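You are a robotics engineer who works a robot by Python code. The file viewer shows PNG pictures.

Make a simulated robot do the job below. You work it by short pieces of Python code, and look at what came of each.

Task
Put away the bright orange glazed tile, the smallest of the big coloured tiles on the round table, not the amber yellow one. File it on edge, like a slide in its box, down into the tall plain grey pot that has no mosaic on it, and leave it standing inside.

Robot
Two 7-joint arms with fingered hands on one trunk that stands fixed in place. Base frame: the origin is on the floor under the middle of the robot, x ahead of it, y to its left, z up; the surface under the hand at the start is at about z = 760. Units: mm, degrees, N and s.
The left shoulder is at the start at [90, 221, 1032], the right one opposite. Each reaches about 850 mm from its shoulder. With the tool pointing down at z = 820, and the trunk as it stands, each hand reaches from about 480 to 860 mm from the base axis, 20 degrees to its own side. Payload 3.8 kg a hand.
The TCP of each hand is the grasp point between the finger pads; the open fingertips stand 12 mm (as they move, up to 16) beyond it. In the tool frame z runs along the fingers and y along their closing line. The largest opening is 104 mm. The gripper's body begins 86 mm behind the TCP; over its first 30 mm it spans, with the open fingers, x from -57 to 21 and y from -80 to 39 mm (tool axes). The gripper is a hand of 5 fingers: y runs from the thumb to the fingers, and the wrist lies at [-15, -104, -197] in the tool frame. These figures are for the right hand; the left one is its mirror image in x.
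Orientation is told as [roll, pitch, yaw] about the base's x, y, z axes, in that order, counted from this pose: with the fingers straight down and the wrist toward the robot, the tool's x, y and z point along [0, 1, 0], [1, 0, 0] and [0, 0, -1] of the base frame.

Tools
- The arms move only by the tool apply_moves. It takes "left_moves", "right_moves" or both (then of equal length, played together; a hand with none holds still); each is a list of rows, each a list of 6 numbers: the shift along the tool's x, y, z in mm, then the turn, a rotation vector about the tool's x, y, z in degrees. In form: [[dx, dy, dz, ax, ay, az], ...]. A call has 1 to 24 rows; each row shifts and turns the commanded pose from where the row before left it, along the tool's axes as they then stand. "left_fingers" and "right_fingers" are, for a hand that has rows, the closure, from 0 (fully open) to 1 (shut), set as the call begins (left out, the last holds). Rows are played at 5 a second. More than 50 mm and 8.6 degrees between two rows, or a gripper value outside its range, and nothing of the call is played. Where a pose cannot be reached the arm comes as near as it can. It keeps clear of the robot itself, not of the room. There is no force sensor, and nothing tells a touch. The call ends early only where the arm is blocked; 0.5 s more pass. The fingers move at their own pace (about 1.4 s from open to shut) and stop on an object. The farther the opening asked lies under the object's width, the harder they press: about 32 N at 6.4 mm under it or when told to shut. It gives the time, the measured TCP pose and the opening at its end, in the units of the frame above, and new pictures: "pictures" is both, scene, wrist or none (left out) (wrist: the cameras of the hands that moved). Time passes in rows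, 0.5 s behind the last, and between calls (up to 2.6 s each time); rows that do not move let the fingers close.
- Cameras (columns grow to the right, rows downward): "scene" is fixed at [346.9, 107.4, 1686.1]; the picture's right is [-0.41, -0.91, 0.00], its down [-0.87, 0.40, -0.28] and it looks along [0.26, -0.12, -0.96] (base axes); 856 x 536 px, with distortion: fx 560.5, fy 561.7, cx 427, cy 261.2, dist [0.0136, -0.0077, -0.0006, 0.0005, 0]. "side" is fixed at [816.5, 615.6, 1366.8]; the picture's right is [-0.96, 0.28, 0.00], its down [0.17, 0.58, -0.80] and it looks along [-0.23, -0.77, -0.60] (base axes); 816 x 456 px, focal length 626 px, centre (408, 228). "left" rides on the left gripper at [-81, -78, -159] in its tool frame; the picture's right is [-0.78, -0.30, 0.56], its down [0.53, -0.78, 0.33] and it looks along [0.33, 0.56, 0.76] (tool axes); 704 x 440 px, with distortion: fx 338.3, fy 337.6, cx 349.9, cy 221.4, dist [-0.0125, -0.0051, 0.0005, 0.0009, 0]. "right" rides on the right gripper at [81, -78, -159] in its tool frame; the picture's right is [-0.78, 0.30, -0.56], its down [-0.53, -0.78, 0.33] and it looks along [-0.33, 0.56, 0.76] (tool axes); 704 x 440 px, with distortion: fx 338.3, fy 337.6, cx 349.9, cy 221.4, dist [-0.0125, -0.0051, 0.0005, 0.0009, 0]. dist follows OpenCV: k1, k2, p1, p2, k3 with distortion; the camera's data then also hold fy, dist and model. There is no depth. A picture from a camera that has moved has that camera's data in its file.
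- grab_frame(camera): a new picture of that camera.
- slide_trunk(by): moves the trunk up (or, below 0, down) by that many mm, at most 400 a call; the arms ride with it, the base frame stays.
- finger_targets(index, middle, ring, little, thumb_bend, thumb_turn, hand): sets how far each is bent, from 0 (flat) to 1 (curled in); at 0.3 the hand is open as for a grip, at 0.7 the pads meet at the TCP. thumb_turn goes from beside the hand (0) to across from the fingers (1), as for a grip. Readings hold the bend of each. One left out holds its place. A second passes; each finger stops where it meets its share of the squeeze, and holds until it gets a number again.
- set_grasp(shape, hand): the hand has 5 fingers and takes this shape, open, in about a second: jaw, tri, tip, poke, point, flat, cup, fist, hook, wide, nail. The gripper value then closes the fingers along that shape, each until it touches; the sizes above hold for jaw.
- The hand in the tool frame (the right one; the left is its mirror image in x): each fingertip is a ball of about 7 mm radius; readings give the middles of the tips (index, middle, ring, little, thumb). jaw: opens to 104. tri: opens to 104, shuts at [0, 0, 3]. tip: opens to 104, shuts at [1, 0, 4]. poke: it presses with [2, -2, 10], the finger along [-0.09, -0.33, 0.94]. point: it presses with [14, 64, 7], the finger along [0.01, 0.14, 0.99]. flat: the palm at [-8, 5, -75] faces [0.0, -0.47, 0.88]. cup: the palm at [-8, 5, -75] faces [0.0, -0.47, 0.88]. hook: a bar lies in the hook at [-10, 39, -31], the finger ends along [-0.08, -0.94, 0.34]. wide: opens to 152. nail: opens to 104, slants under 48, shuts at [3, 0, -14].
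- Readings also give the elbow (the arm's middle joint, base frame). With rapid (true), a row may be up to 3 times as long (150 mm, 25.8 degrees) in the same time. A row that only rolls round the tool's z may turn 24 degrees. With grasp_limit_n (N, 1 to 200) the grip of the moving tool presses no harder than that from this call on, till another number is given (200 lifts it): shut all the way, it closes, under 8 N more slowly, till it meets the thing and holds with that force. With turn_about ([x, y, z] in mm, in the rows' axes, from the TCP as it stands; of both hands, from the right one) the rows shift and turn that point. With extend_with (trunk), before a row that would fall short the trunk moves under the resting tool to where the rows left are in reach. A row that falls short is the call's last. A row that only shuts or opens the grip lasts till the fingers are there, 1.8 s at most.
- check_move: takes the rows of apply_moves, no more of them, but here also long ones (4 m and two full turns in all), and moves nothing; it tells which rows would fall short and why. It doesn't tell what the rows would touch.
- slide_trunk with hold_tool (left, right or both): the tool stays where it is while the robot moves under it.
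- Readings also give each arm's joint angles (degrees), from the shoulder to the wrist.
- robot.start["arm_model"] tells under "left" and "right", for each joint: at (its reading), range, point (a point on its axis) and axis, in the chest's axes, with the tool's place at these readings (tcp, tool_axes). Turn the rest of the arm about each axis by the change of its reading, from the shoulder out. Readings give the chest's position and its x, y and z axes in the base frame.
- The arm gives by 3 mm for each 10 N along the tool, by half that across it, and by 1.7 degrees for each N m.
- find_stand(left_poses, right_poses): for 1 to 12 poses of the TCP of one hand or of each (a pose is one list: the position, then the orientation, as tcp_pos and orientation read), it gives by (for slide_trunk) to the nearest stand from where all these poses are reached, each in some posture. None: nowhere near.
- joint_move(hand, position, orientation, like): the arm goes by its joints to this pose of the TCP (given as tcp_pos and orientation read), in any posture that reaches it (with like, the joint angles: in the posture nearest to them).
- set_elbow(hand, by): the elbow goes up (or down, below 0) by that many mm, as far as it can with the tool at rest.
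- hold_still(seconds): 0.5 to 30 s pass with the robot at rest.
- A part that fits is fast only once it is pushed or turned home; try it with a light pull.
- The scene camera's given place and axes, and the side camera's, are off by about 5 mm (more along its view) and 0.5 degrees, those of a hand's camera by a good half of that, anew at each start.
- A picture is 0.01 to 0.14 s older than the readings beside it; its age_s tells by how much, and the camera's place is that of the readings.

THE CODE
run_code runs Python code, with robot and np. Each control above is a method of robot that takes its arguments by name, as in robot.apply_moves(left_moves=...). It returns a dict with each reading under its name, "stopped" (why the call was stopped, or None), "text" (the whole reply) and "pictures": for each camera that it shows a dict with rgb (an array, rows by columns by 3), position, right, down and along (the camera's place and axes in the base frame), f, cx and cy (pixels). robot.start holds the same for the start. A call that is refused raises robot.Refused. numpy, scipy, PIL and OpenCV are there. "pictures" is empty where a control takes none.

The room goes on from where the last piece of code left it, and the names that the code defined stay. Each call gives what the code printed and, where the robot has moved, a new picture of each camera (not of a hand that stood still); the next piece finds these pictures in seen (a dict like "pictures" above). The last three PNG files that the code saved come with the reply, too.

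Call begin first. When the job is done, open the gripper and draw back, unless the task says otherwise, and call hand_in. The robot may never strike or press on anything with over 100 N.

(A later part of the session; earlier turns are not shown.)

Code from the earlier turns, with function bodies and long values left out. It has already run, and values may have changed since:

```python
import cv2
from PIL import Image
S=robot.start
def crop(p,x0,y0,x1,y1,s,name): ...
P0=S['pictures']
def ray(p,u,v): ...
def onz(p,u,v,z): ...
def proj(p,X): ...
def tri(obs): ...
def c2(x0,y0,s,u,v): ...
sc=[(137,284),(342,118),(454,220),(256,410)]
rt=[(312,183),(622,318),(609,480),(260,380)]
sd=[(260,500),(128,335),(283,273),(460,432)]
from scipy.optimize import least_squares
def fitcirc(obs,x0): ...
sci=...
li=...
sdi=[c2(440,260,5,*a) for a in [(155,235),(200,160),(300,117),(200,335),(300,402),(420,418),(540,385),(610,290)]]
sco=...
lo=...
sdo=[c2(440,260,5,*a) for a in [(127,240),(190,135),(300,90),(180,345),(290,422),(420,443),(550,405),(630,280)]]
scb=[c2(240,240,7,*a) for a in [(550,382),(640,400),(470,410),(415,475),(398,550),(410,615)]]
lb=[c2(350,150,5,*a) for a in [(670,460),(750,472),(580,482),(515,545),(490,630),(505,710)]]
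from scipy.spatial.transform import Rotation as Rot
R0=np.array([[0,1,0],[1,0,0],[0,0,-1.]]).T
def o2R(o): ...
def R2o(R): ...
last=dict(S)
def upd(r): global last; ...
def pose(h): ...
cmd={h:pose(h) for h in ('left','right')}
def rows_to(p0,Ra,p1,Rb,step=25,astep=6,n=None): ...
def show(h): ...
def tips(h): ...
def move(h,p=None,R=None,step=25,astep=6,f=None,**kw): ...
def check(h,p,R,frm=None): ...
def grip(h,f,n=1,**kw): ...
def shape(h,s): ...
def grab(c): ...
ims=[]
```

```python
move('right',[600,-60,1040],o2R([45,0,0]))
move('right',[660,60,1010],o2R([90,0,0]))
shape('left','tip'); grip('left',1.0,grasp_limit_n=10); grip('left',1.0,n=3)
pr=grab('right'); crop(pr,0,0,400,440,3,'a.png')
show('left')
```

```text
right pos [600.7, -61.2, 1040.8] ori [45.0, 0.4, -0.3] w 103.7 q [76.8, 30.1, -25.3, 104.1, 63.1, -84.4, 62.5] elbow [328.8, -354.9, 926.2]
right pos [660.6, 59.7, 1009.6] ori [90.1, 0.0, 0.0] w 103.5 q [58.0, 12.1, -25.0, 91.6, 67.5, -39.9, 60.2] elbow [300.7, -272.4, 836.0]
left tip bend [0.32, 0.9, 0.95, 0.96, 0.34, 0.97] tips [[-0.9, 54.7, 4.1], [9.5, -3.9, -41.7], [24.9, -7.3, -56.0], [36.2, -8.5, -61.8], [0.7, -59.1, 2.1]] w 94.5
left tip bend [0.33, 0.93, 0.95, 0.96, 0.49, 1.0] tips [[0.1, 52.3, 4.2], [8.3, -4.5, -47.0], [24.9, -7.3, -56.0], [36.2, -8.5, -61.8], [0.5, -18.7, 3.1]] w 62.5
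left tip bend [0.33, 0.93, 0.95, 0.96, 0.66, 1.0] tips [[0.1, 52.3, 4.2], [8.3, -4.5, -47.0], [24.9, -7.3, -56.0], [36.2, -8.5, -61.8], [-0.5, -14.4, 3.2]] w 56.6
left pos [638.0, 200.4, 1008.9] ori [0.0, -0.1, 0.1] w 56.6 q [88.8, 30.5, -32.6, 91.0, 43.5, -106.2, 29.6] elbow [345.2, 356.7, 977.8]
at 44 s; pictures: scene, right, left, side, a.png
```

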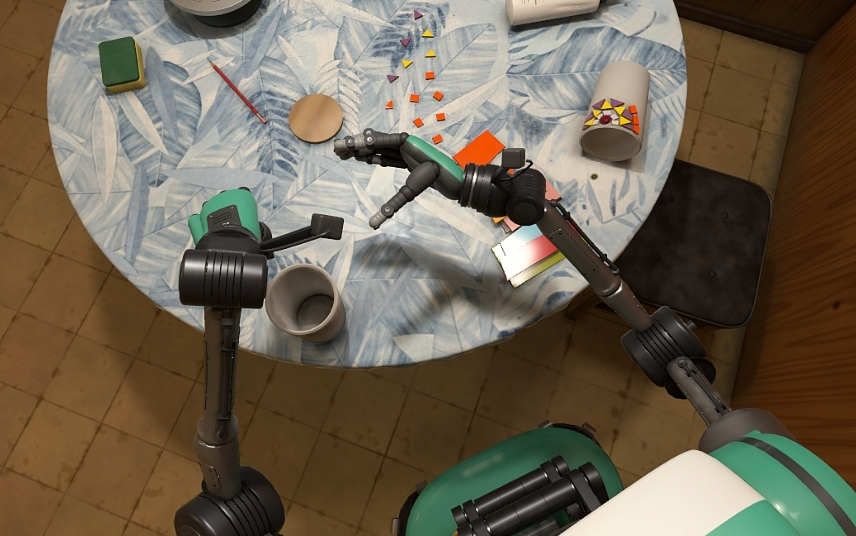

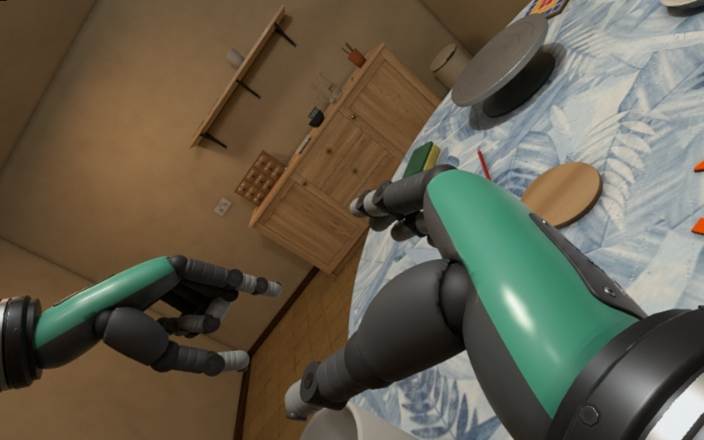

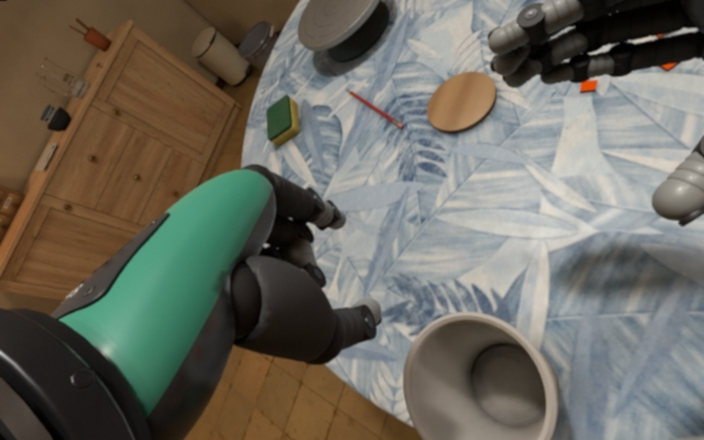

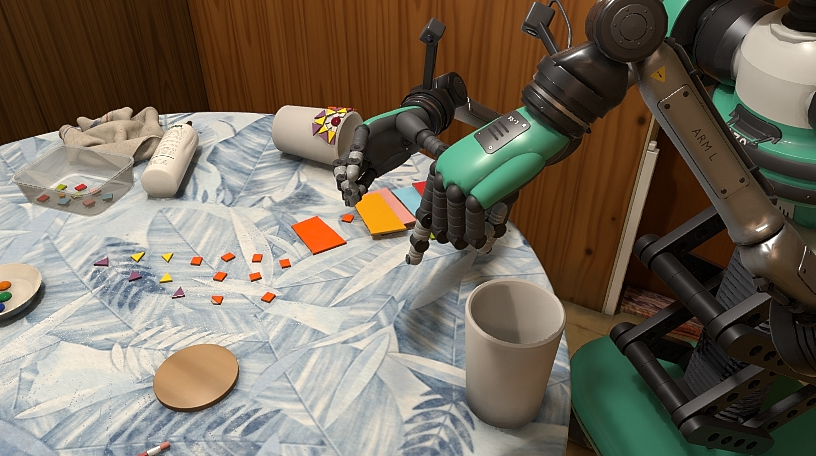

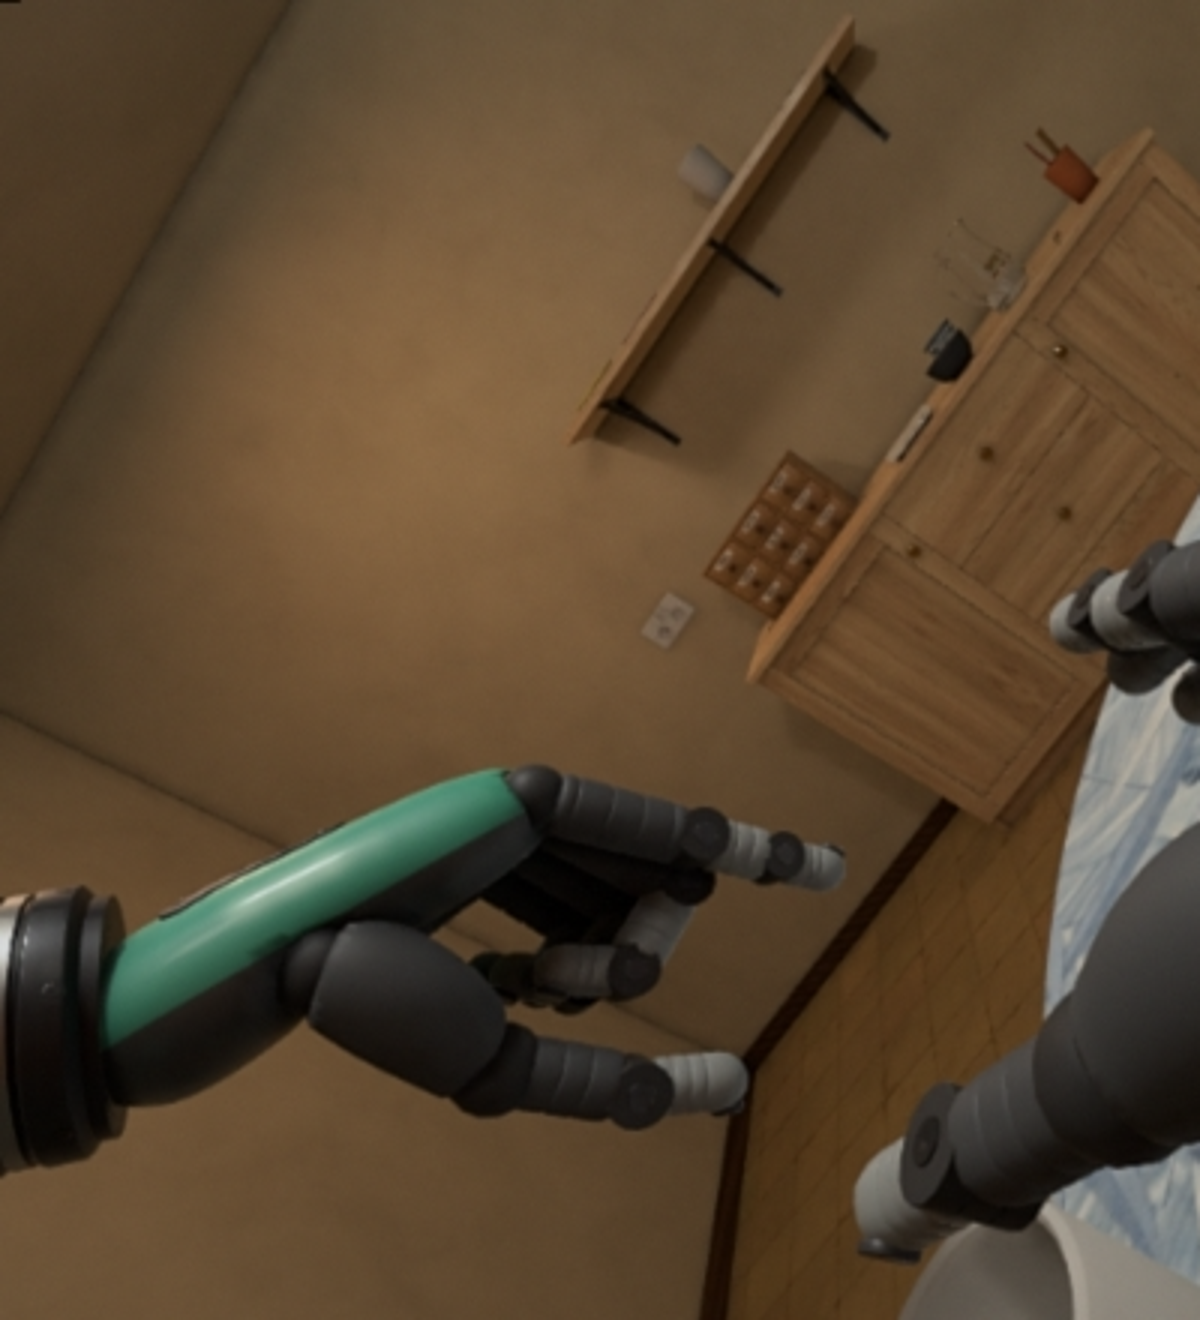

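```python
r=upd(robot.hold_still(seconds=1)); tips('left'); print(r['text'])
grip('left',0.0,grasp_limit_n=200)
grip('left',1.0); grip('left',1.0,n=3)
def toolview(p,h,name,xs=None,plane='x',val=0,s=5,rng=(-100,100,-140,100)):
    # resample picture p on a plane of the hand's tool frame
    t,R=pose(h)
    a=np.arange(rng[0],rng[1],1/s);b=np.arange(rng[2],rng[3],1/s)
    A,B=np.meshgrid(a,b)
    L=np.stack([np.full(A.size,val),A.ravel(),B.ravel()],1) if plane=='x' else np.stack([A.ravel(),np.full(A.size,val),B.ravel()],1)
    uv=proj(p,t+L@R.T).astype(np.float32)
    im=cv2.remap(p['rgb'],uv[:,0].reshape(A.shape),uv[:,1].reshape(A.shape),cv2.INTER_CUBIC)
    im=(255*(im/255.)**0.65).astype(np.uint8)
    ov=im.copy()
    for k in range(int(np.ceil(rng[0]/10))*10,rng[1],10):
        u=int((k-rng[0])*s);cv2.line(ov,(u,0),(u,im.shape[0]),(0,255,255) if k else (255,0,0),1)
        if k%20==0: cv2.putText(im,str(k),(u+2,12),0,0.45,(255,255,0),1);cv2.putText(ov,str(k),(u+2,12),0,0.45,(255,255,0),1)
    for k in range(int(np.ceil(rng[2]/10))*10,rng[3],10):
        u=int((k-rng[2])*s);cv2.line(ov,(0,u),(im.shape[1],u),(0,255,255) if k else (255,0,0),1)
        if k%20==0: cv2.putText(im,str(k),(2,u-2),0,0.45,(255,255,0),1);cv2.putText(ov,str(k),(2,u-2),0,0.45,(255,255,0),1)
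    im=cv2.addWeighted(im,0.72,ov,0.28,0)
    if name: Image.fromarray(im).save(name)
    return im
pr=grab('right'); toolview(pr,'left','a.png',rng=(-100,80,-140,30))
t,R=pose('left'); print(R.T@(pr['position']-t))
```

```text
left tip bend [0.45, 0.93, 0.95, 0.96, 0.75, 1.0] tips [[0.9, 39.0, 4.3], [8.3, -4.5, -47.0], [24.9, -7.3, -56.0], [36.2, -8.5, -61.8], [-0.4, -6.5, 2.9]] w 32.5
time_s: 46.8
left_tcp_pos: [638.0, 200.4, 1009.0]
left_orientation: [0.0, -0.1, 0.1]
left_width: 32.5
left_shape: tip
left_bend: [0.45, 0.93, 0.95, 0.96, 0.75, 1.0]
left_fingertips: [[0.9, 39.0, 4.3], [8.3, -4.5, -47.0], [24.9, -7.3, -56.0], [36.2, -8.5, -61.8], [-0.4, -6.5, 2.9]]
left_joint angles: [88.8, 30.5, -32.6, 91.0, 43.5, -106.2, 29.6]
left_elbow: [345.2, 356.7, 977.8]
right_tcp_pos: [660.3, 59.5, 1009.3]
right_orientation: [90.0, 0.0, 0.0]
right_width: 103.5
right_shape: jaw
right_bend: [0.3, 0.3, 0.3, 0.3, 0.3, 0.97]
right_fingertips: [[5.7, 58.8, 3.5], [-11.2, 59.6, 4.4], [-27.1, 58.8, 0.0], [-42.9, 57.2, -19.9], [-0.1, -58.6, 2.2]]
right_joint angles: [58.0, 12.1, -25.0, 91.7, 67.4, -40.0, 60.3]
right_elbow: [304.2, -270.2, 830.1]
trunk travel left (down, up): [-125.0, 331.0]
chest position: [51.5, 0.3, 1042.8]
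chest axes: [[0.9592, 0.0, -0.2826], [0.0, 1.0, 0.0], [0.2826, 0.0, 0.9592]]
left tip bend [0.31, 0.93, 0.95, 0.96, 0.32, 0.97] tips [[-0.4, 58.6, 2.0], [8.3, -4.5, -47.0], [24.9, -7.3, -56.0], [36.2, -8.5, -61.8], [0.3, -58.8, 2.6]] w 94.8
left tip bend [0.68, 0.93, 0.95, 0.96, 0.7, 1.0] tips [[-2.1, 5.0, 3.7], [8.3, -4.5, -47.0], [24.9, -7.3, -56.0], [36.2, -8.5, -61.8], [0.2, -9.0, 4.6]] w 0.2
left tip bend [0.75, 0.98, 0.99, 1.0, 0.75, 1.0] tips [[-4.5, -10.3, -1.9], [8.5, -3.4, -54.5], [25.2, -5.9, -62.0], [36.0, -5.7, -67.5], [6.5, 5.2, -2.4]] w 0.2
[-300.7  -55.7  -82.8]
at 58 s; pictures: scene, left, side, a.png
```

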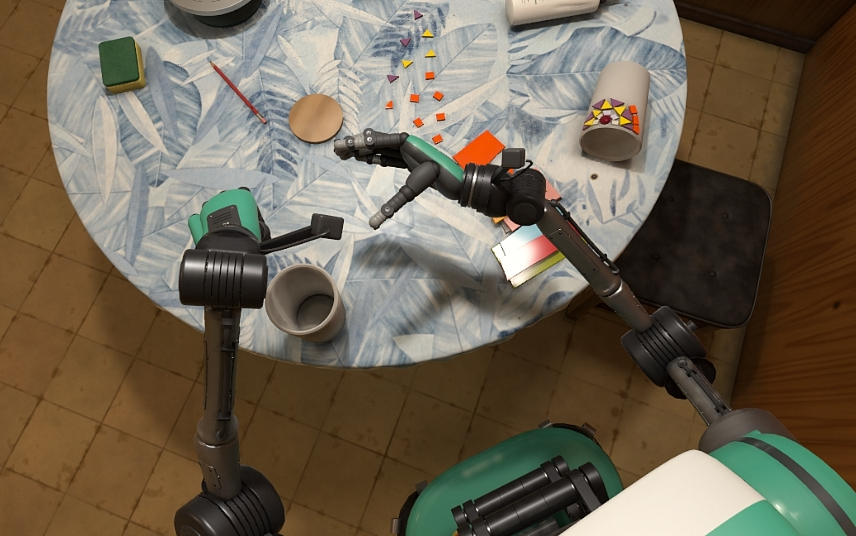

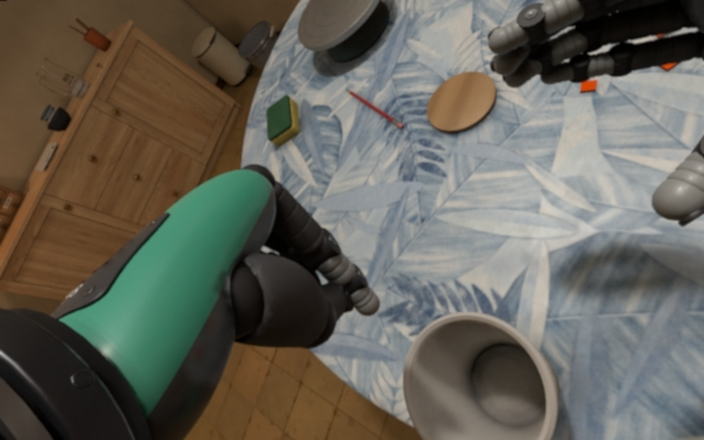

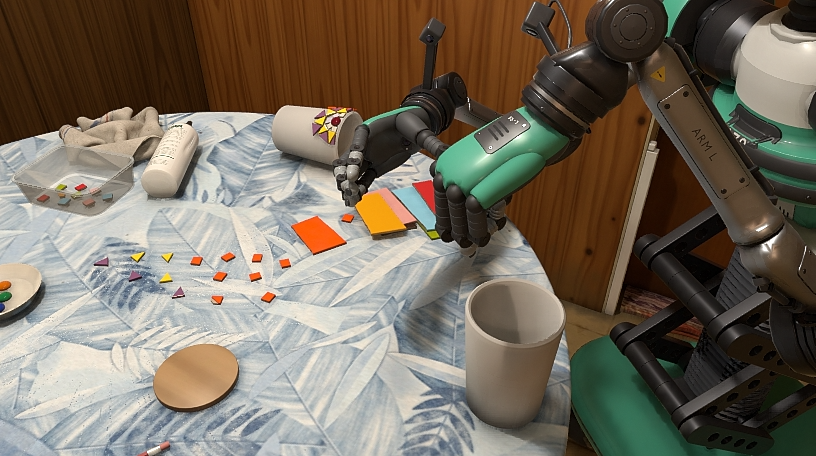

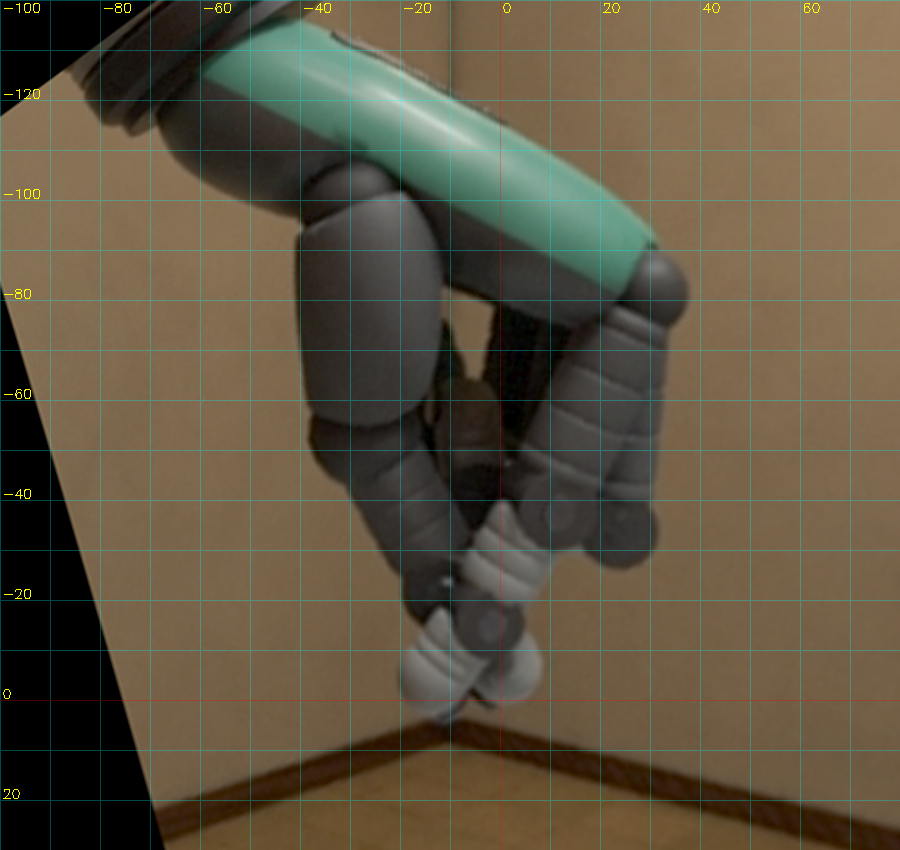

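```python
grip('left',0.5); grip('left',0.95); r=upd(robot.hold_still(seconds=1)); tips('left')
V={}
def snap(tag,h='left',cams=('right','side')):
    V[tag]=dict(pose=pose(h),pics={c:grab(c) for c in cams},tips=last[h+'_fingertips'])
move('right',[660,20,990],o2R([90,0,0]))
ims=[]
snap('tip0'); ims.append(toolview(V['tip0']['pics']['right'],'left',None,rng=(-80,80,-130,30),s=4))
move('left',[640,200,1010],o2R([0,0,-45])); snap('tip45')
move('left',[640,200,1010],o2R([0,0,-90])); snap('tip90')
ims.append(toolview(V['tip90']['pics']['right'],'left',None,plane='y',val=20,rng=(-80,80,-130,30),s=4))
Image.fromarray(np.hstack(ims)).save('a.png')
```

```text
left tip bend [0.5, 0.93, 0.95, 0.96, 0.51, 1.0] tips [[-0.3, 32.8, 4.0], [8.8, -3.5, -46.7], [24.8, -8.3, -56.6], [37.0, -7.8, -61.7], [0.0, -33.5, 2.8]] w 50.7
left tip bend [0.68, 0.93, 0.95, 0.96, 0.69, 1.0] tips [[-1.1, 8.6, 3.8], [8.4, -4.0, -48.2], [24.7, -6.4, -56.2], [36.2, -8.0, -62.2], [-0.5, -8.8, 2.7]] w 3.6
left tip bend [0.67, 0.93, 0.95, 0.96, 0.69, 1.0] tips [[-1.3, 8.8, 3.6], [7.6, -4.5, -47.0], [24.6, -7.1, -55.1], [36.2, -8.0, -62.2], [0.0, -9.8, 3.1]] w 3.5
right pos [662.9, 18.5, 990.9] ori [90.0, 0.0, -0.1] w 103.5 q [54.3, 16.1, -21.8, 92.8, 74.8, -40.8, 53.6] elbow [286.0, -293.5, 825.3]
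left pos [638.0, 200.1, 1010.3] ori [-0.1, 0.1, -45.2] w 3.5 q [89.5, 30.0, -26.1, 78.0, 66.7, -101.3, -15.4] elbow [347.5, 356.3, 983.2]
left pos [638.4, 200.4, 1010.0] ori [-0.2, -0.1, -90.1] w 3.5 q [103.7, 21.7, -32.0, 44.6, 81.8, -113.3, -64.0] elbow [369.7, 316.7, 1040.1]
at 67 s; pictures: scene, right, left, side, a.png
```

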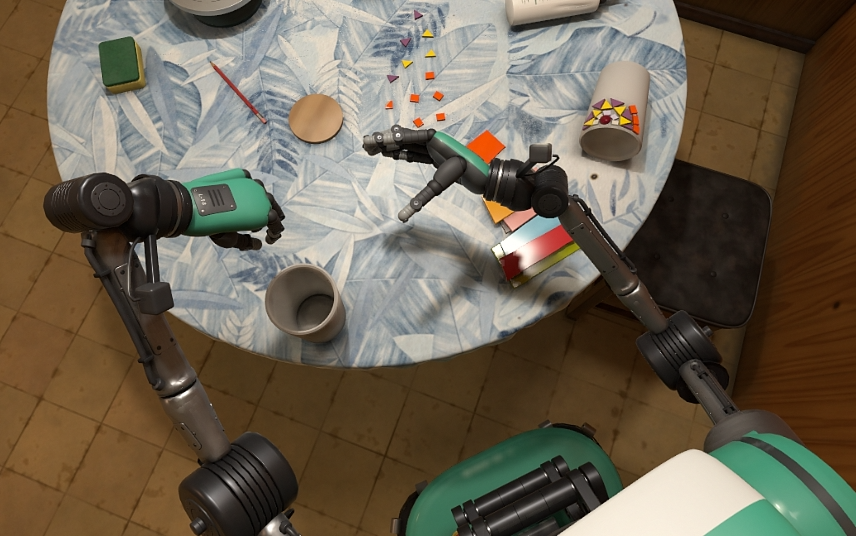

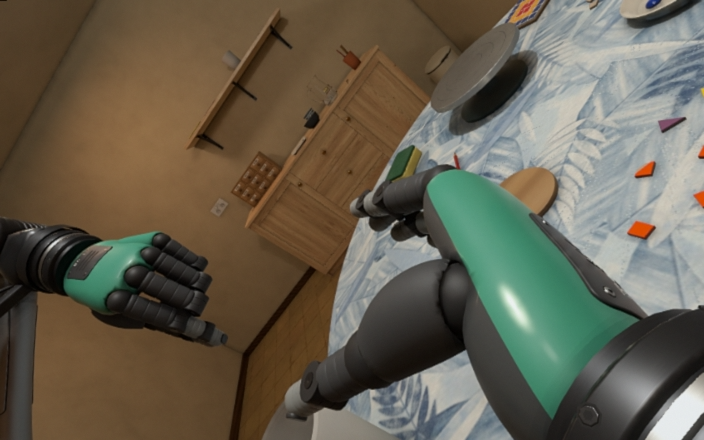

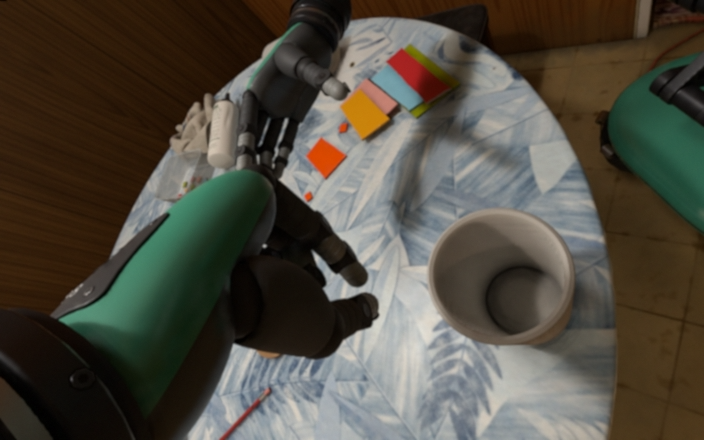

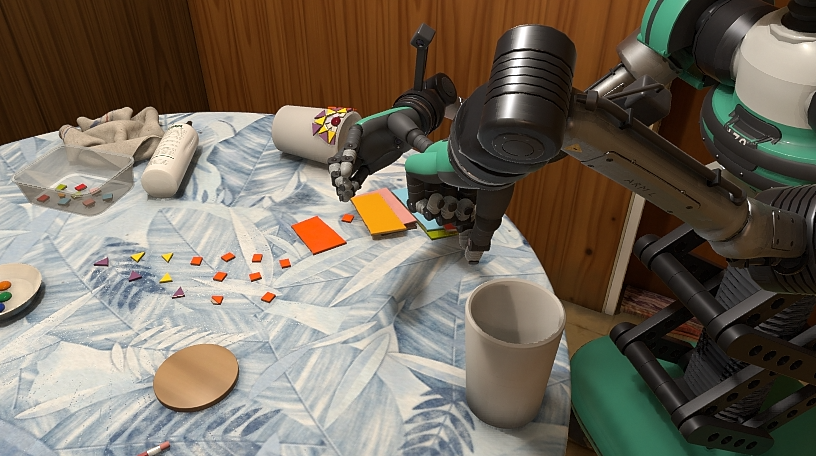

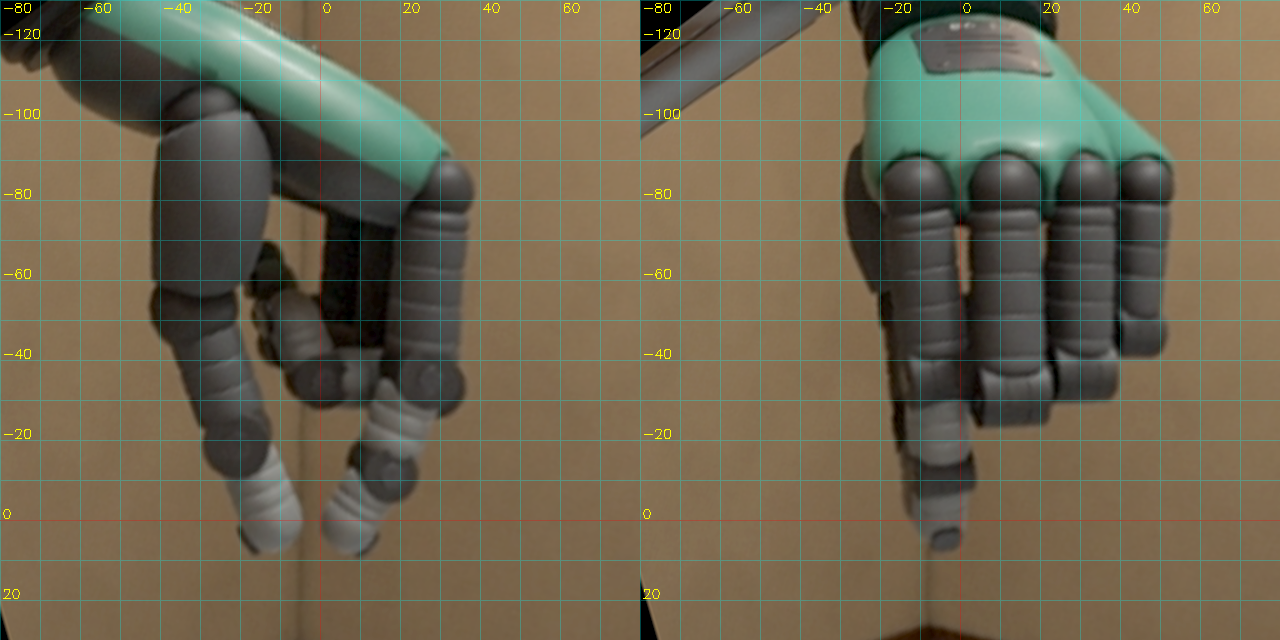

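```python
pl90=grab('left'); crop(pl90,410,190,600,360,5,'b.png')
r=upd(robot.finger_targets(middle=1,ring=1,little=1,hand='left')); tips('left')
r=upd(robot.hold_still(seconds=1)); tips('left')
snap('c90'); ims=[toolview(V['c90']['pics']['right'],'left',None,plane='y',val=20,rng=(-80,80,-130,30),s=4)]
move('left',[640,200,1010],o2R([0,0,-45])); snap('c45')
move('left',[640,200,1010],o2R([0,0,0])); snap('c0',cams=('right','side','left'))
ims.append(toolview(V['c0']['pics']['right'],'left',None,rng=(-80,80,-130,30),s=4))
ims.append(toolview(V['c0']['pics']['side'],'left',None,val=47,rng=(-80,80,-130,30),s=4))
Image.fromarray(np.hstack(ims)).save('a.png')
crop(V['c0']['pics']['left'],390,300,580,440,5,'c.png')
```

```text
left fingers bend [0.67, 1.0, 1.0, 1.0, 0.69, 1.0] tips [[-1.3, 8.8, 3.6], [9.0, -6.9, -57.2], [23.5, -7.9, -62.8], [36.2, -9.0, -66.7], [0.0, -9.8, 3.1]] w 4.5
left fingers bend [0.67, 1.0, 1.0, 1.0, 0.69, 1.0] tips [[-1.3, 8.8, 3.6], [9.3, -7.1, -58.3], [23.5, -7.9, -62.8], [36.2, -9.0, -66.7], [0.0, -9.8, 3.1]] w 4.5
left pos [638.8, 200.5, 1010.6] ori [0.0, 0.1, -45.0] w 4.5 q [91.5, 33.0, -31.2, 77.7, 71.0, -98.3, -14.1] elbow [342.5, 365.6, 990.5]
left pos [640.0, 199.0, 1010.0] ori [-0.3, 0.0, -0.1] w 4.5 q [91.0, 33.4, -37.0, 90.9, 47.7, -103.5, 31.8] elbow [340.7, 366.1, 989.9]
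at 73 s; pictures: scene, left, side, b.png, a.png, c.png
```

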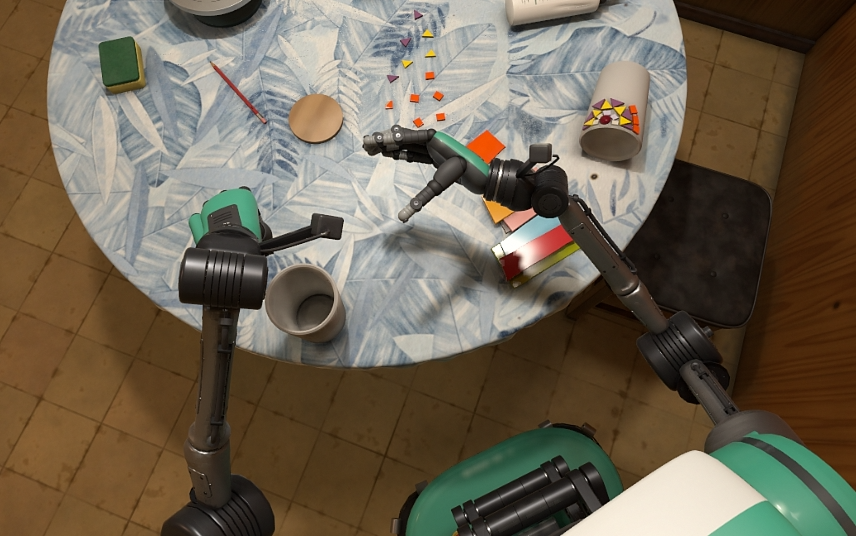

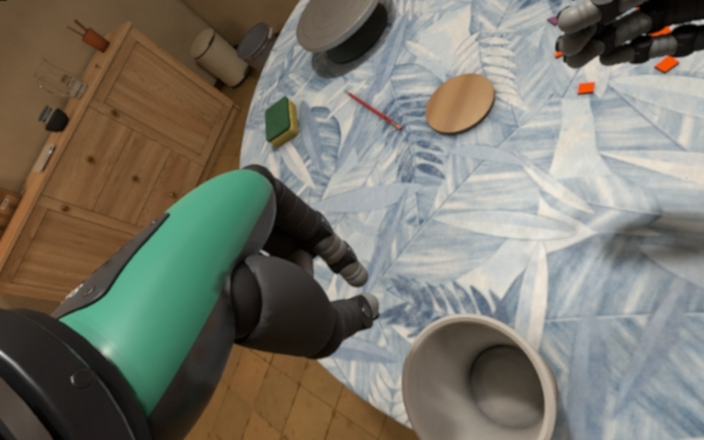

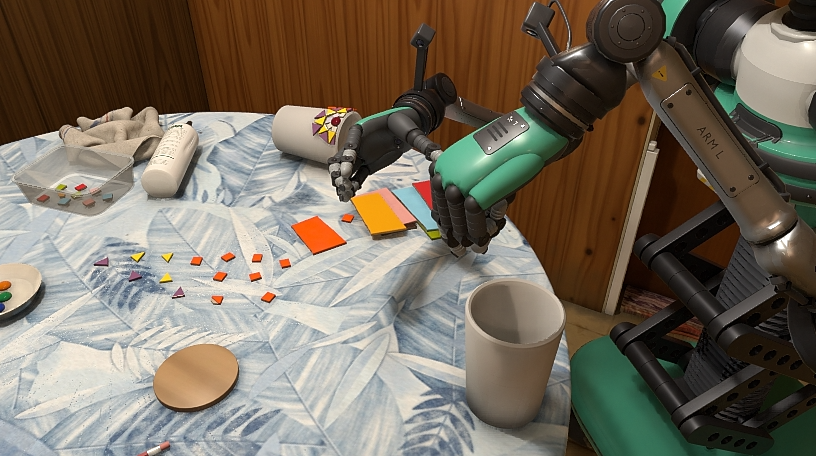

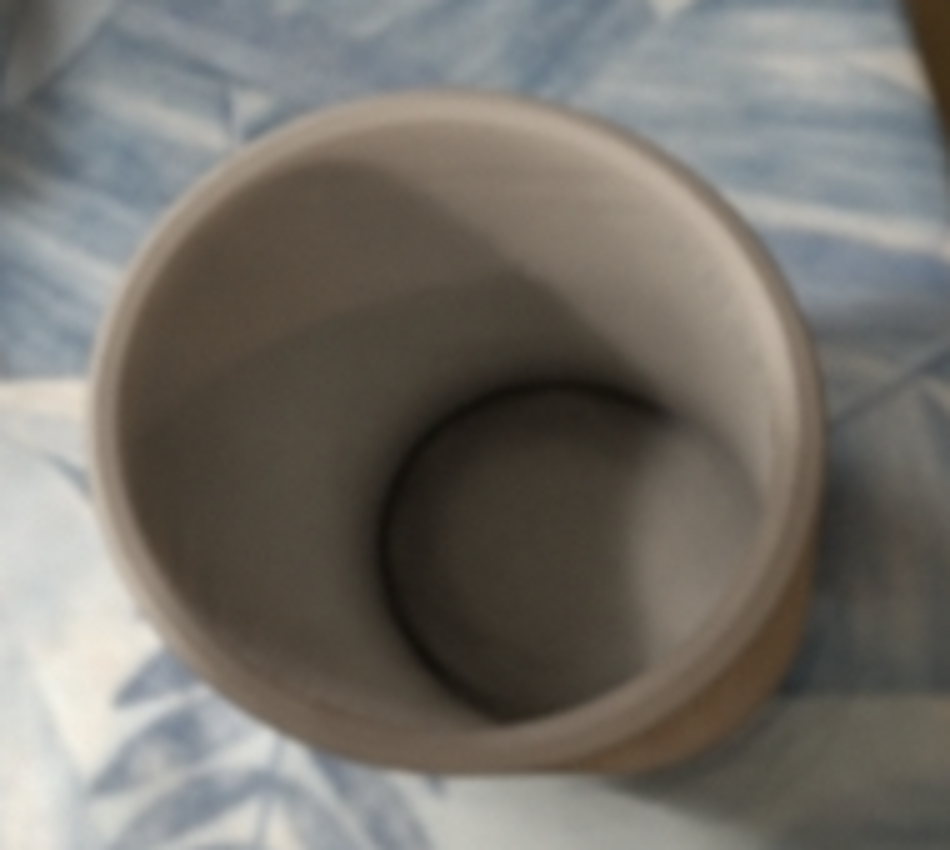

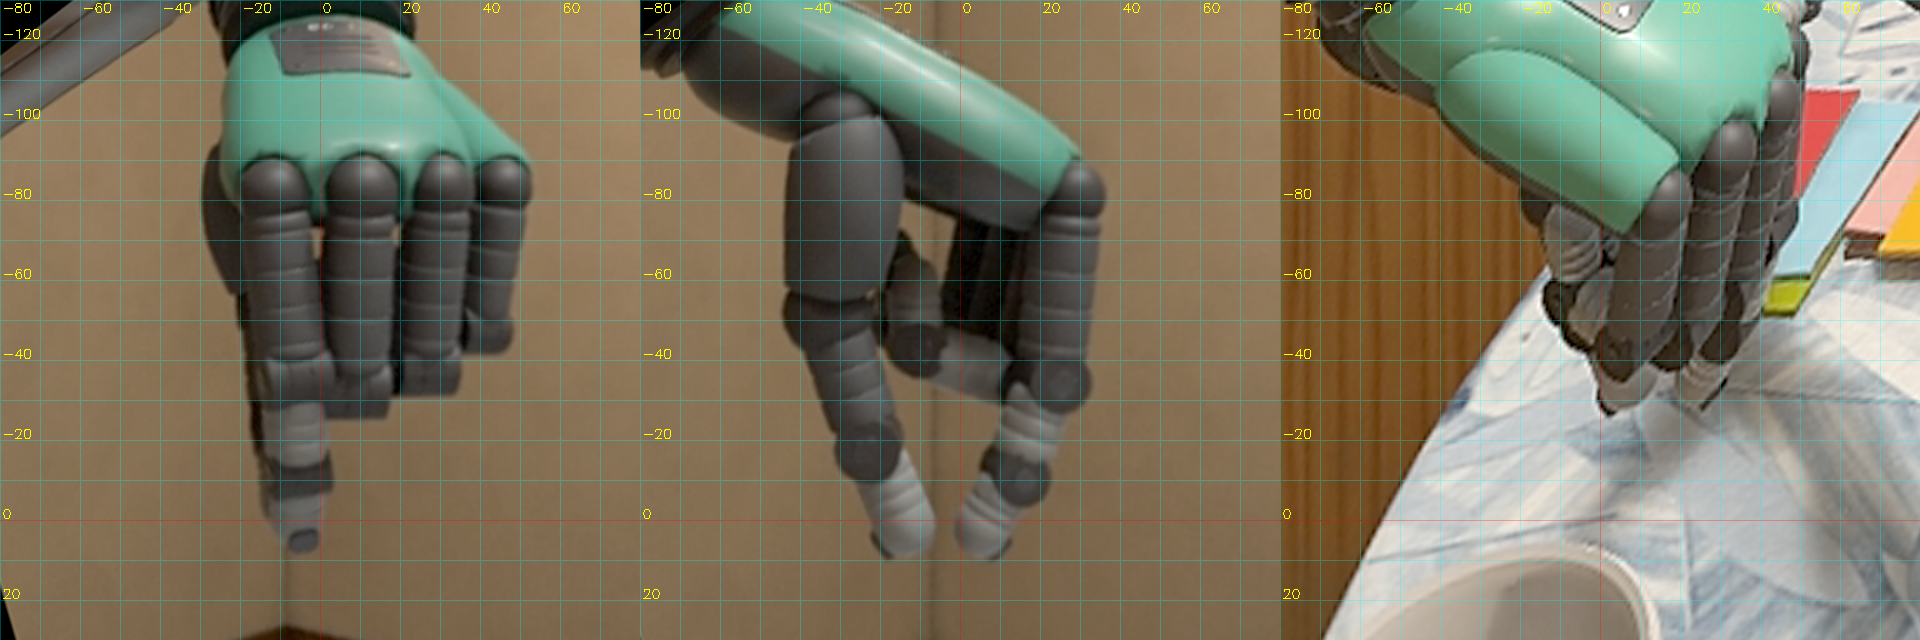

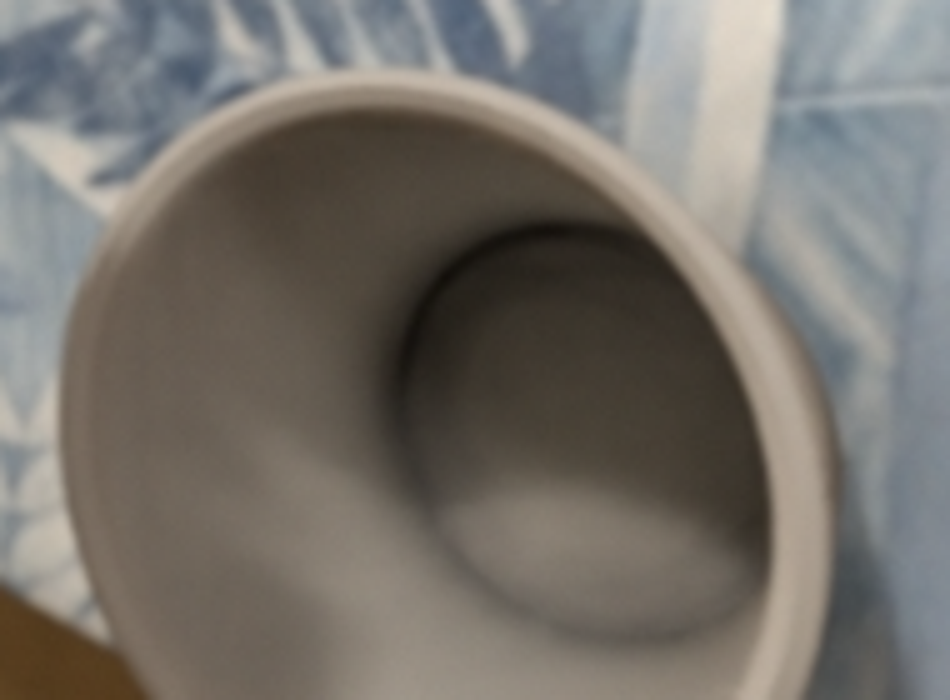

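```python
CAL=[('scene',P0['scene']),('side',P0['side']),('left',P0['left']),('right',P0['right']),('left',pl90),('left',V['c0']['pics']['left']),('right',V['c0']['pics']['right'])]
move('right',[680,-100,980],o2R([45,0,0])); CAL.append(('right',grab('right')))
move('right',[720,-170,920],o2R([0,0,-25])); CAL.append(('right',grab('right')))
move('right',[740,-170,900],o2R([0,0,55])); CAL.append(('right',grab('right')))
move('right',[735,-178,860],o2R([0,0,18])); CAL.append(('right',grab('right')))
move('left',[640,120,980],o2R([0,0,-50])); CAL.append(('left',grab('left')))
move('left',[575,220,980],o2R([0,0,-45])); CAL.append(('left',grab('left')))
move('left',[575,220,980],o2R([0,0,20])); CAL.append(('left',grab('left')))
```

```text
right pos [679.6, -100.5, 980.1] ori [44.9, 0.2, -0.4] w 103.5 q [76.4, 31.8, -29.8, 86.8, 66.9, -72.3, 47.7] elbow [322.6, -361.5, 928.3]
right pos [720.2, -170.2, 922.6] ori [-0.3, 0.1, -25.1] w 103.5 q [95.9, 23.1, -56.5, 69.9, 36.2, -94.9, 56.3] elbow [369.4, -316.0, 1000.5]
right pos [740.4, -171.8, 900.4] ori [0.1, 0.3, 54.6] w 103.5 q [98.7, 17.9, -43.9, 36.6, 74.6, -81.4, -43.7] elbow [373.6, -292.7, 1017.6]
right pos [735.2, -180.4, 861.3] ori [0.3, 0.1, 17.5] w 103.5 q [87.6, 29.3, -50.8, 66.4, 56.2, -72.5, 9.1] elbow [347.5, -344.9, 963.4]
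left pos [638.7, 119.6, 979.9] ori [0.1, 0.1, -50.0] w 4.5 q [89.5, 26.5, -35.7, 79.8, 69.3, -94.3, -11.7] elbow [355.4, 336.1, 977.9]
left pos [573.0, 220.6, 980.1] ori [-0.1, -0.2, -45.2] w 4.5 q [78.0, 43.9, -24.4, 98.0, 76.8, -98.4, -8.2] elbow [294.8, 417.1, 954.4]
left pos [575.7, 219.7, 979.3] ori [0.0, -0.1, 19.9] w 4.5 q [93.2, 47.5, -48.6, 109.4, 52.7, -109.3, 61.3] elbow [303.5, 423.3, 1000.9]
at 90 s; pictures: scene, right, left, side
```

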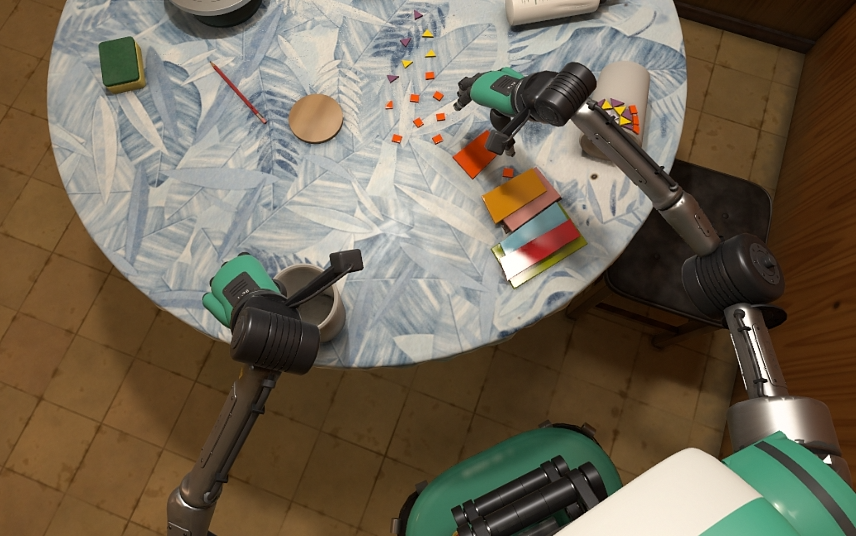

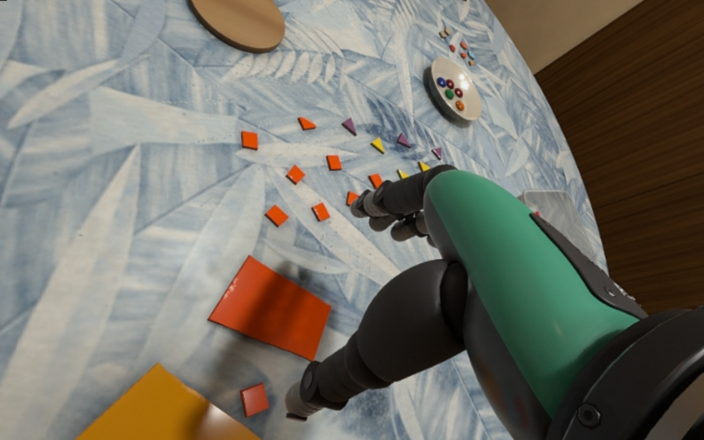

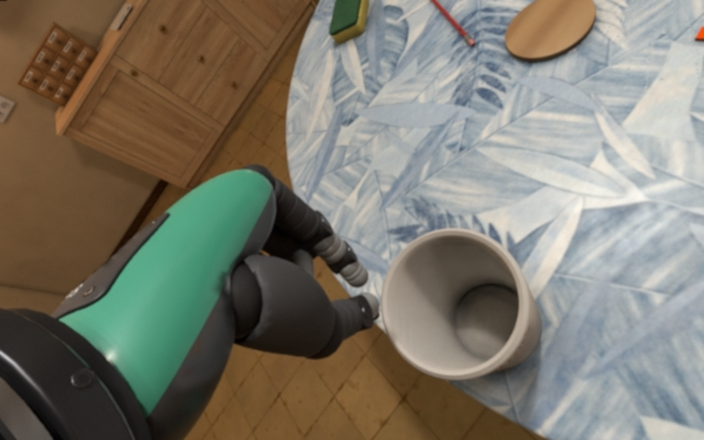

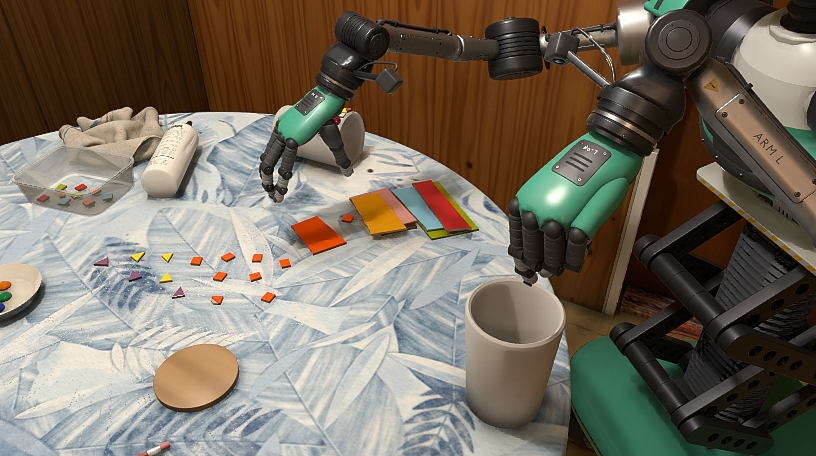

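```python
X0,X1,Y0,Y1,SS=400,1150,-500,550,1.0
def ortho(p,z=760,x0=X0,x1=X1,y0=Y0,y1=Y1,s=SS):
    xs=np.arange(x1,x0,-1/s);ys=np.arange(y1,y0,-1/s)
    Yg,Xg=np.meshgrid(ys,xs)
    Pw=np.stack([Xg.ravel(),Yg.ravel(),np.full(Xg.size,z)],1)
    c=(Pw-p['position'])@np.array([p['right'],p['down'],p['along']]).T
    x=c[:,0]/np.maximum(c[:,2],1);y=c[:,1]/np.maximum(c[:,2],1);r2=x*x+y*y
    k1,k2,p1,p2,k3=p.get('dist',np.zeros(5))
    rad=1+k1*r2+k2*r2*r2
    u=p['f']*(x*rad+2*p1*x*y+p2*(r2+2*x*x))+p['cx'];v=p.get('fy',p['f'])*(y*rad+p1*(r2+2*y*y)+2*p2*x*y)+p['cy']
    H,W=p['rgb'].shape[:2]
    ok=(c[:,2]>10)&(r2<1.9)&(u>2)&(u<W-3)&(v>2)&(v<H-3)
    u[~ok]=-10;v[~ok]=-10
    im=cv2.remap(p['rgb'],u.reshape(Xg.shape).astype(np.float32),v.reshape(Xg.shape).astype(np.float32),cv2.INTER_CUBIC)
    return im,ok.reshape(Xg.shape)
OR=[ortho(p) for c,p in CAL]
def prep(im):
    g=cv2.cvtColor(im,cv2.COLOR_RGB2GRAY).astype(np.float32)+5
    g=np.log(g); return cv2.GaussianBlur(g,(0,0),1.2)-cv2.GaussianBlur(g,(0,0),6)
def cloth(im,ok):
    f=cv2.GaussianBlur(im,(0,0),1).astype(int)
    m=ok&(f.sum(2)>210)&(f[...,0]-f[...,2]<32)&(f[...,1]-f[...,0]<35)
    return m
G=[prep(im) for im,ok in OR];M=[cloth(*o) for o in OR]
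matches=[];h=20;sr=14
for i in range(len(CAL)):
  for j in range(i+1,len(CAL)):
    for r_ in range(40,G[0].shape[0]-40,30):
      for c_ in range(40,G[0].shape[1]-40,30):
        if M[i][r_-h-4:r_+h+5,c_-h-4:c_+h+5].mean()<0.995 or M[j][r_-h-8:r_+h+9,c_-h-8:c_+h+9].mean()<0.995: continue
        T=G[i][r_-h:r_+h+1,c_-h:c_+h+1];Wd=G[j][r_-h-sr:r_+h+sr+1,c_-h-sr:c_+h+sr+1]
        cc=cv2.matchTemplate(Wd,T,cv2.TM_CCOEFF_NORMED);a,b=np.unravel_index(cc.argmax(),cc.shape)
        if cc[a,b]<0.85 or min(a,b)==0 or max(a,b)==2*sr: continue
        Hs=np.array([[cc[a+1,b]+cc[a-1,b]-2*cc[a,b],(cc[a+1,b+1]+cc[a-1,b-1]-cc[a+1,b-1]-cc[a-1,b+1])/4],[0,cc[a,b+1]+cc[a,b-1]-2*cc[a,b]]]);Hs[1,0]=Hs[0,1]
        if np.linalg.eigvalsh(-Hs)[0]<0.02: continue
        d=-np.linalg.solve(Hs,[(cc[a+1,b]-cc[a-1,b])/2,(cc[a,b+1]-cc[a,b-1])/2])
        matches.append((i,j,[X1-r_,Y1-c_,760],[X1-(r_+a-sr+d[0]),Y1-(c_+b-sr+d[1]),760]))
print(len(matches))
names=['scene','side','left','right']
Cm=np.array([[p['right'],p['down'],p['along']] for c,p in CAL]);Po=np.array([p['position'] for c,p in CAL]);ci=np.array([names.index(c) for c,p in CAL])
I=np.array([m[0] for m in matches]);J=np.array([m[1] for m in matches])
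ra=np.einsum('nij,nj->ni',Cm[I],np.array([m[2] for m in matches])-Po[I]);rb=np.einsum('nij,nj->ni',Cm[J],np.array([m[3] for m in matches])-Po[J])
N=len(CAL)
def cams(q):
    e=q[:24].reshape(4,6)[ci]+q[25:].reshape(N,6)
    dR=Rot.from_rotvec(np.radians(e[:,3:])).as_matrix()
    return Po+np.einsum('nji,nj->ni',Cm,e[:,:3]),np.einsum('nji,njk->nik',Cm,dR)
def res(q):
    O,Rw=cams(q);z=q[24]
    def hit(I,r):
        d=np.einsum('nij,nj->ni',Rw[I],r);return (O[I]+d*((z-O[I,2])/d[:,2])[:,None])[:,:2]
    e=(hit(I,ra)-hit(J,rb)).ravel()/1.0
    e=np.sign(e)*np.sqrt(2*(np.sqrt(1+(e/0.5)**2)-1))*0.5
    sg=np.array([[4,4,6,.4,.4,.4]]*2+[[2.2,2.2,3,.25,.25,.25]]*2)
    return np.r_[e,(q[:24].reshape(4,6)/sg).ravel(),(z-760)/5,(q[25:].reshape(N,6)/np.array([.4,.4,.4,.08,.08,.08])).ravel()]
q0=np.zeros(25+6*N);q0[24]=760
sol=least_squares(res,q0)
np.set_printoptions(precision=2,suppress=True)
print(sol.x[:24].reshape(4,6),sol.x[24]);print(sol.x[25:].reshape(N,6))
print('sd',np.sqrt(np.diag(np.linalg.inv(sol.jac.T@sol.jac)))[:25]);print(np.median(np.abs(sol.fun[:2*len(I)])),np.bincount(np.r_[I,J]))
```

```text
4322
[[ 2.88 -1.13 -3.88 -0.14  0.19  0.21]
 [-0.79  1.05 -3.    0.16 -0.09 -0.16]
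 [-0.89 -1.47  0.85  0.3   0.09  0.04]
 [ 1.13 -1.07 -1.12  0.26 -0.   -0.23]] 759.8172174452328
[[ 0.03 -0.01 -0.02 -0.01  0.01  0.01]
 [-0.01  0.01 -0.01  0.01 -0.   -0.01]
 [ 0.44  0.34 -0.13  0.    0.05 -0.01]
 [-0.11  0.82  0.52 -0.13  0.13  0.02]
 [-0.06  0.26  0.15 -0.16 -0.   -0.17]
 [ 0.73  0.09  0.28  0.02  0.08 -0.01]
 [ 0.65  0.84  0.6  -0.02  0.13  0.04]
 [-0.69 -0.69 -0.57 -0.1   0.04  0.02]
 [ 0.33 -0.45  0.21  0.06 -0.26  0.02]
 [-0.17 -0.33 -0.59  0.01  0.04  0.07]
 [ 0.02 -0.23 -0.18  0.2  -0.09 -0.19]
 [-0.81 -0.83 -0.19  0.1  -0.01  0.08]
 [-0.23  0.33 -0.34  0.02 -0.1   0.05]
 [-0.09 -0.24  0.25  0.06 -0.01  0.06]]
sd [0.8  0.81 0.98 0.09 0.09 0.09 0.79 0.63 0.96 0.08 0.09 0.08 0.35 0.32
 0.45 0.04 0.04 0.05 0.3  0.32 0.4  0.04 0.04 0.05 0.49]
0.08411731262315619 [1177  882  640  665  240  732  273  938  299  556  363  622  640  617]
at 90 s; pictures: none, as the robot has not moved
```

```python
EC=dict(zip(names,sol.x[:24].reshape(4,6)))
def corr(c,p,extra=0):
    e=EC[c]+extra;C=np.array([p['right'],p['down'],p['along']])
    Rw=C.T@Rot.from_rotvec(np.radians(e[3:])).as_matrix()
    return {**p,'position':np.array(p['position'])+C.T@e[:3],'right':Rw[:,0],'down':Rw[:,1],'along':Rw[:,2]}
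CC=[corr(c,p,sol.x[25:].reshape(N,6)[i]) for i,(c,p) in enumerate(CAL)]
def g(c): return corr(c,grab(c))
def grid(im,x1,y1,s,st=10):
    ov=im.copy()
    for k in range(int(x1//st*st),int(x1-im.shape[0]/s),-st):
        r_=int((x1-k)*s);cv2.line(ov,(0,r_),(im.shape[1],r_),(0,0,0),1)
        for o in (im,ov): cv2.putText(o,str(k),(1,r_-1),0,0.4,(0,0,255),1)
    for k in range(int(y1//st*st),int(y1-im.shape[1]/s),-st):
        c_=int((y1-k)*s);cv2.line(ov,(c_,0),(c_,im.shape[0]),(0,0,0),1)
        if k%(2*st)==0:
            for o in (im,ov): cv2.putText(o,str(k),(c_+1,11),0,0.4,(0,0,255),1)
    return cv2.addWeighted(im,0.75,ov,0.25,0)
ims=[grid(ortho(CC[i],763.8,640,820,-260,-100,4)[0],820,-100,4) for i in (10,1,8)]
Image.fromarray(np.hstack(ims)).save('a.png')
for a,b,c in zip(sc,rt,sd):
    a=c2(430,110,6,*a);b=c2(220,120,6,*b);c=c2(270,170,6,*c)
    print(tri([(CC[0],*a),(CC[3],*b),(CC[1],*c)]))
i90=[c2(410,190,5,*a) for a in [(450,122),(620,160),(745,270),(795,420),(760,560),(650,675),(500,727),(300,685),(160,560),(120,420),(160,275),(290,160)]]
i0=[c2(390,300,5,*a) for a in [(370,110),(520,140),(650,240),(745,380),(772,520),(750,680),(240,140),(135,240)]]
print(fitcirc([(CC[0],sci),(CC[2],li),(CC[1],sdi),(CC[4],i90),(CC[5],i0)],[580,190,900,45]))
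print(fitcirc([(CC[0],sco),(CC[2],lo),(CC[1],sdo)],[580,190,900,45]))
b90=[c2(410,190,5,*a) for a in [(550,386),(650,405),(460,410),(405,470),(384,550),(410,640),(480,710),(745,490)]]
b0=[c2(390,300,5,*a) for a in [(555,230),(620,235),(470,255),(415,325),(402,410),(440,530),(520,610),(630,642),(720,620)]]
print(fitcirc([(CC[0],scb),(CC[2],lb),(CC[4],b90),(CC[5],b0)],[580,190,770,35]))
```

```text
(array([ 748.96, -134.11,  763.95]), [0.8, 0.4, 0.4])
(array([ 772.24, -215.05,  763.66]), [0.2, 0.3, 0.4])
(array([ 727.13, -230.14,  764.65]), [0.4, 0.3, 0.1])
(array([ 695.24, -147.89,  764.34]), [0.6, 0.1, 0.6])
(array([576.62, 194.49, 903.75,  46.43]), array([ 0.84,  0.51, -0.57, -0.44, -0.67, -1.17, -0.47,  0.05, -2.14,
       -1.37,  0.76,  0.74,  1.44,  0.61, -0.38, -0.63, -0.66, -0.48,
        0.62, -0.49, -1.35, -0.41,  0.54, -0.8 , -1.56, -0.47,  0.29,
       -0.64, -0.59,  1.21, -0.18,  0.82,  1.51,  1.88,  1.37,  0.6 ,
        0.09, -1.12, -0.22,  0.43,  0.5 , -0.31,  0.38,  0.41, -0.48,
       -0.03, -0.62, -0.02,  1.2 ,  1.47]))
(array([576.84, 194.13, 903.9 ,  51.91]), array([-0.28, -0.41, -1.69,  0.62, -0.36,  0.07, -0.11, -0.76, -0.9 ,
        0.91,  0.26,  0.49, -0.1 ,  0.55,  0.17, -0.6 ,  0.22, -0.06,
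        0.53, -0.2 , -0.32,  0.57, -0.24,  0.99, -0.83,  1.  ,  0.86,
       -0.56,  0.21]))
(array([576.6 , 194.89, 767.85,  37.49]), array([ 0.15,  0.8 , -0.06, -0.73, -0.84,  0.17,  0.41,  0.5 ,  1.12,
        0.57, -0.31, -0.65, -0.89, -1.  , -0.05, -0.57, -0.33,  0.06,
        0.44, -0.99, -0.43,  0.22, -0.14, -0.58, -0.63,  0.62,  1.36,
        1.01,  0.76]))
at 90 s; pictures: a.png
```

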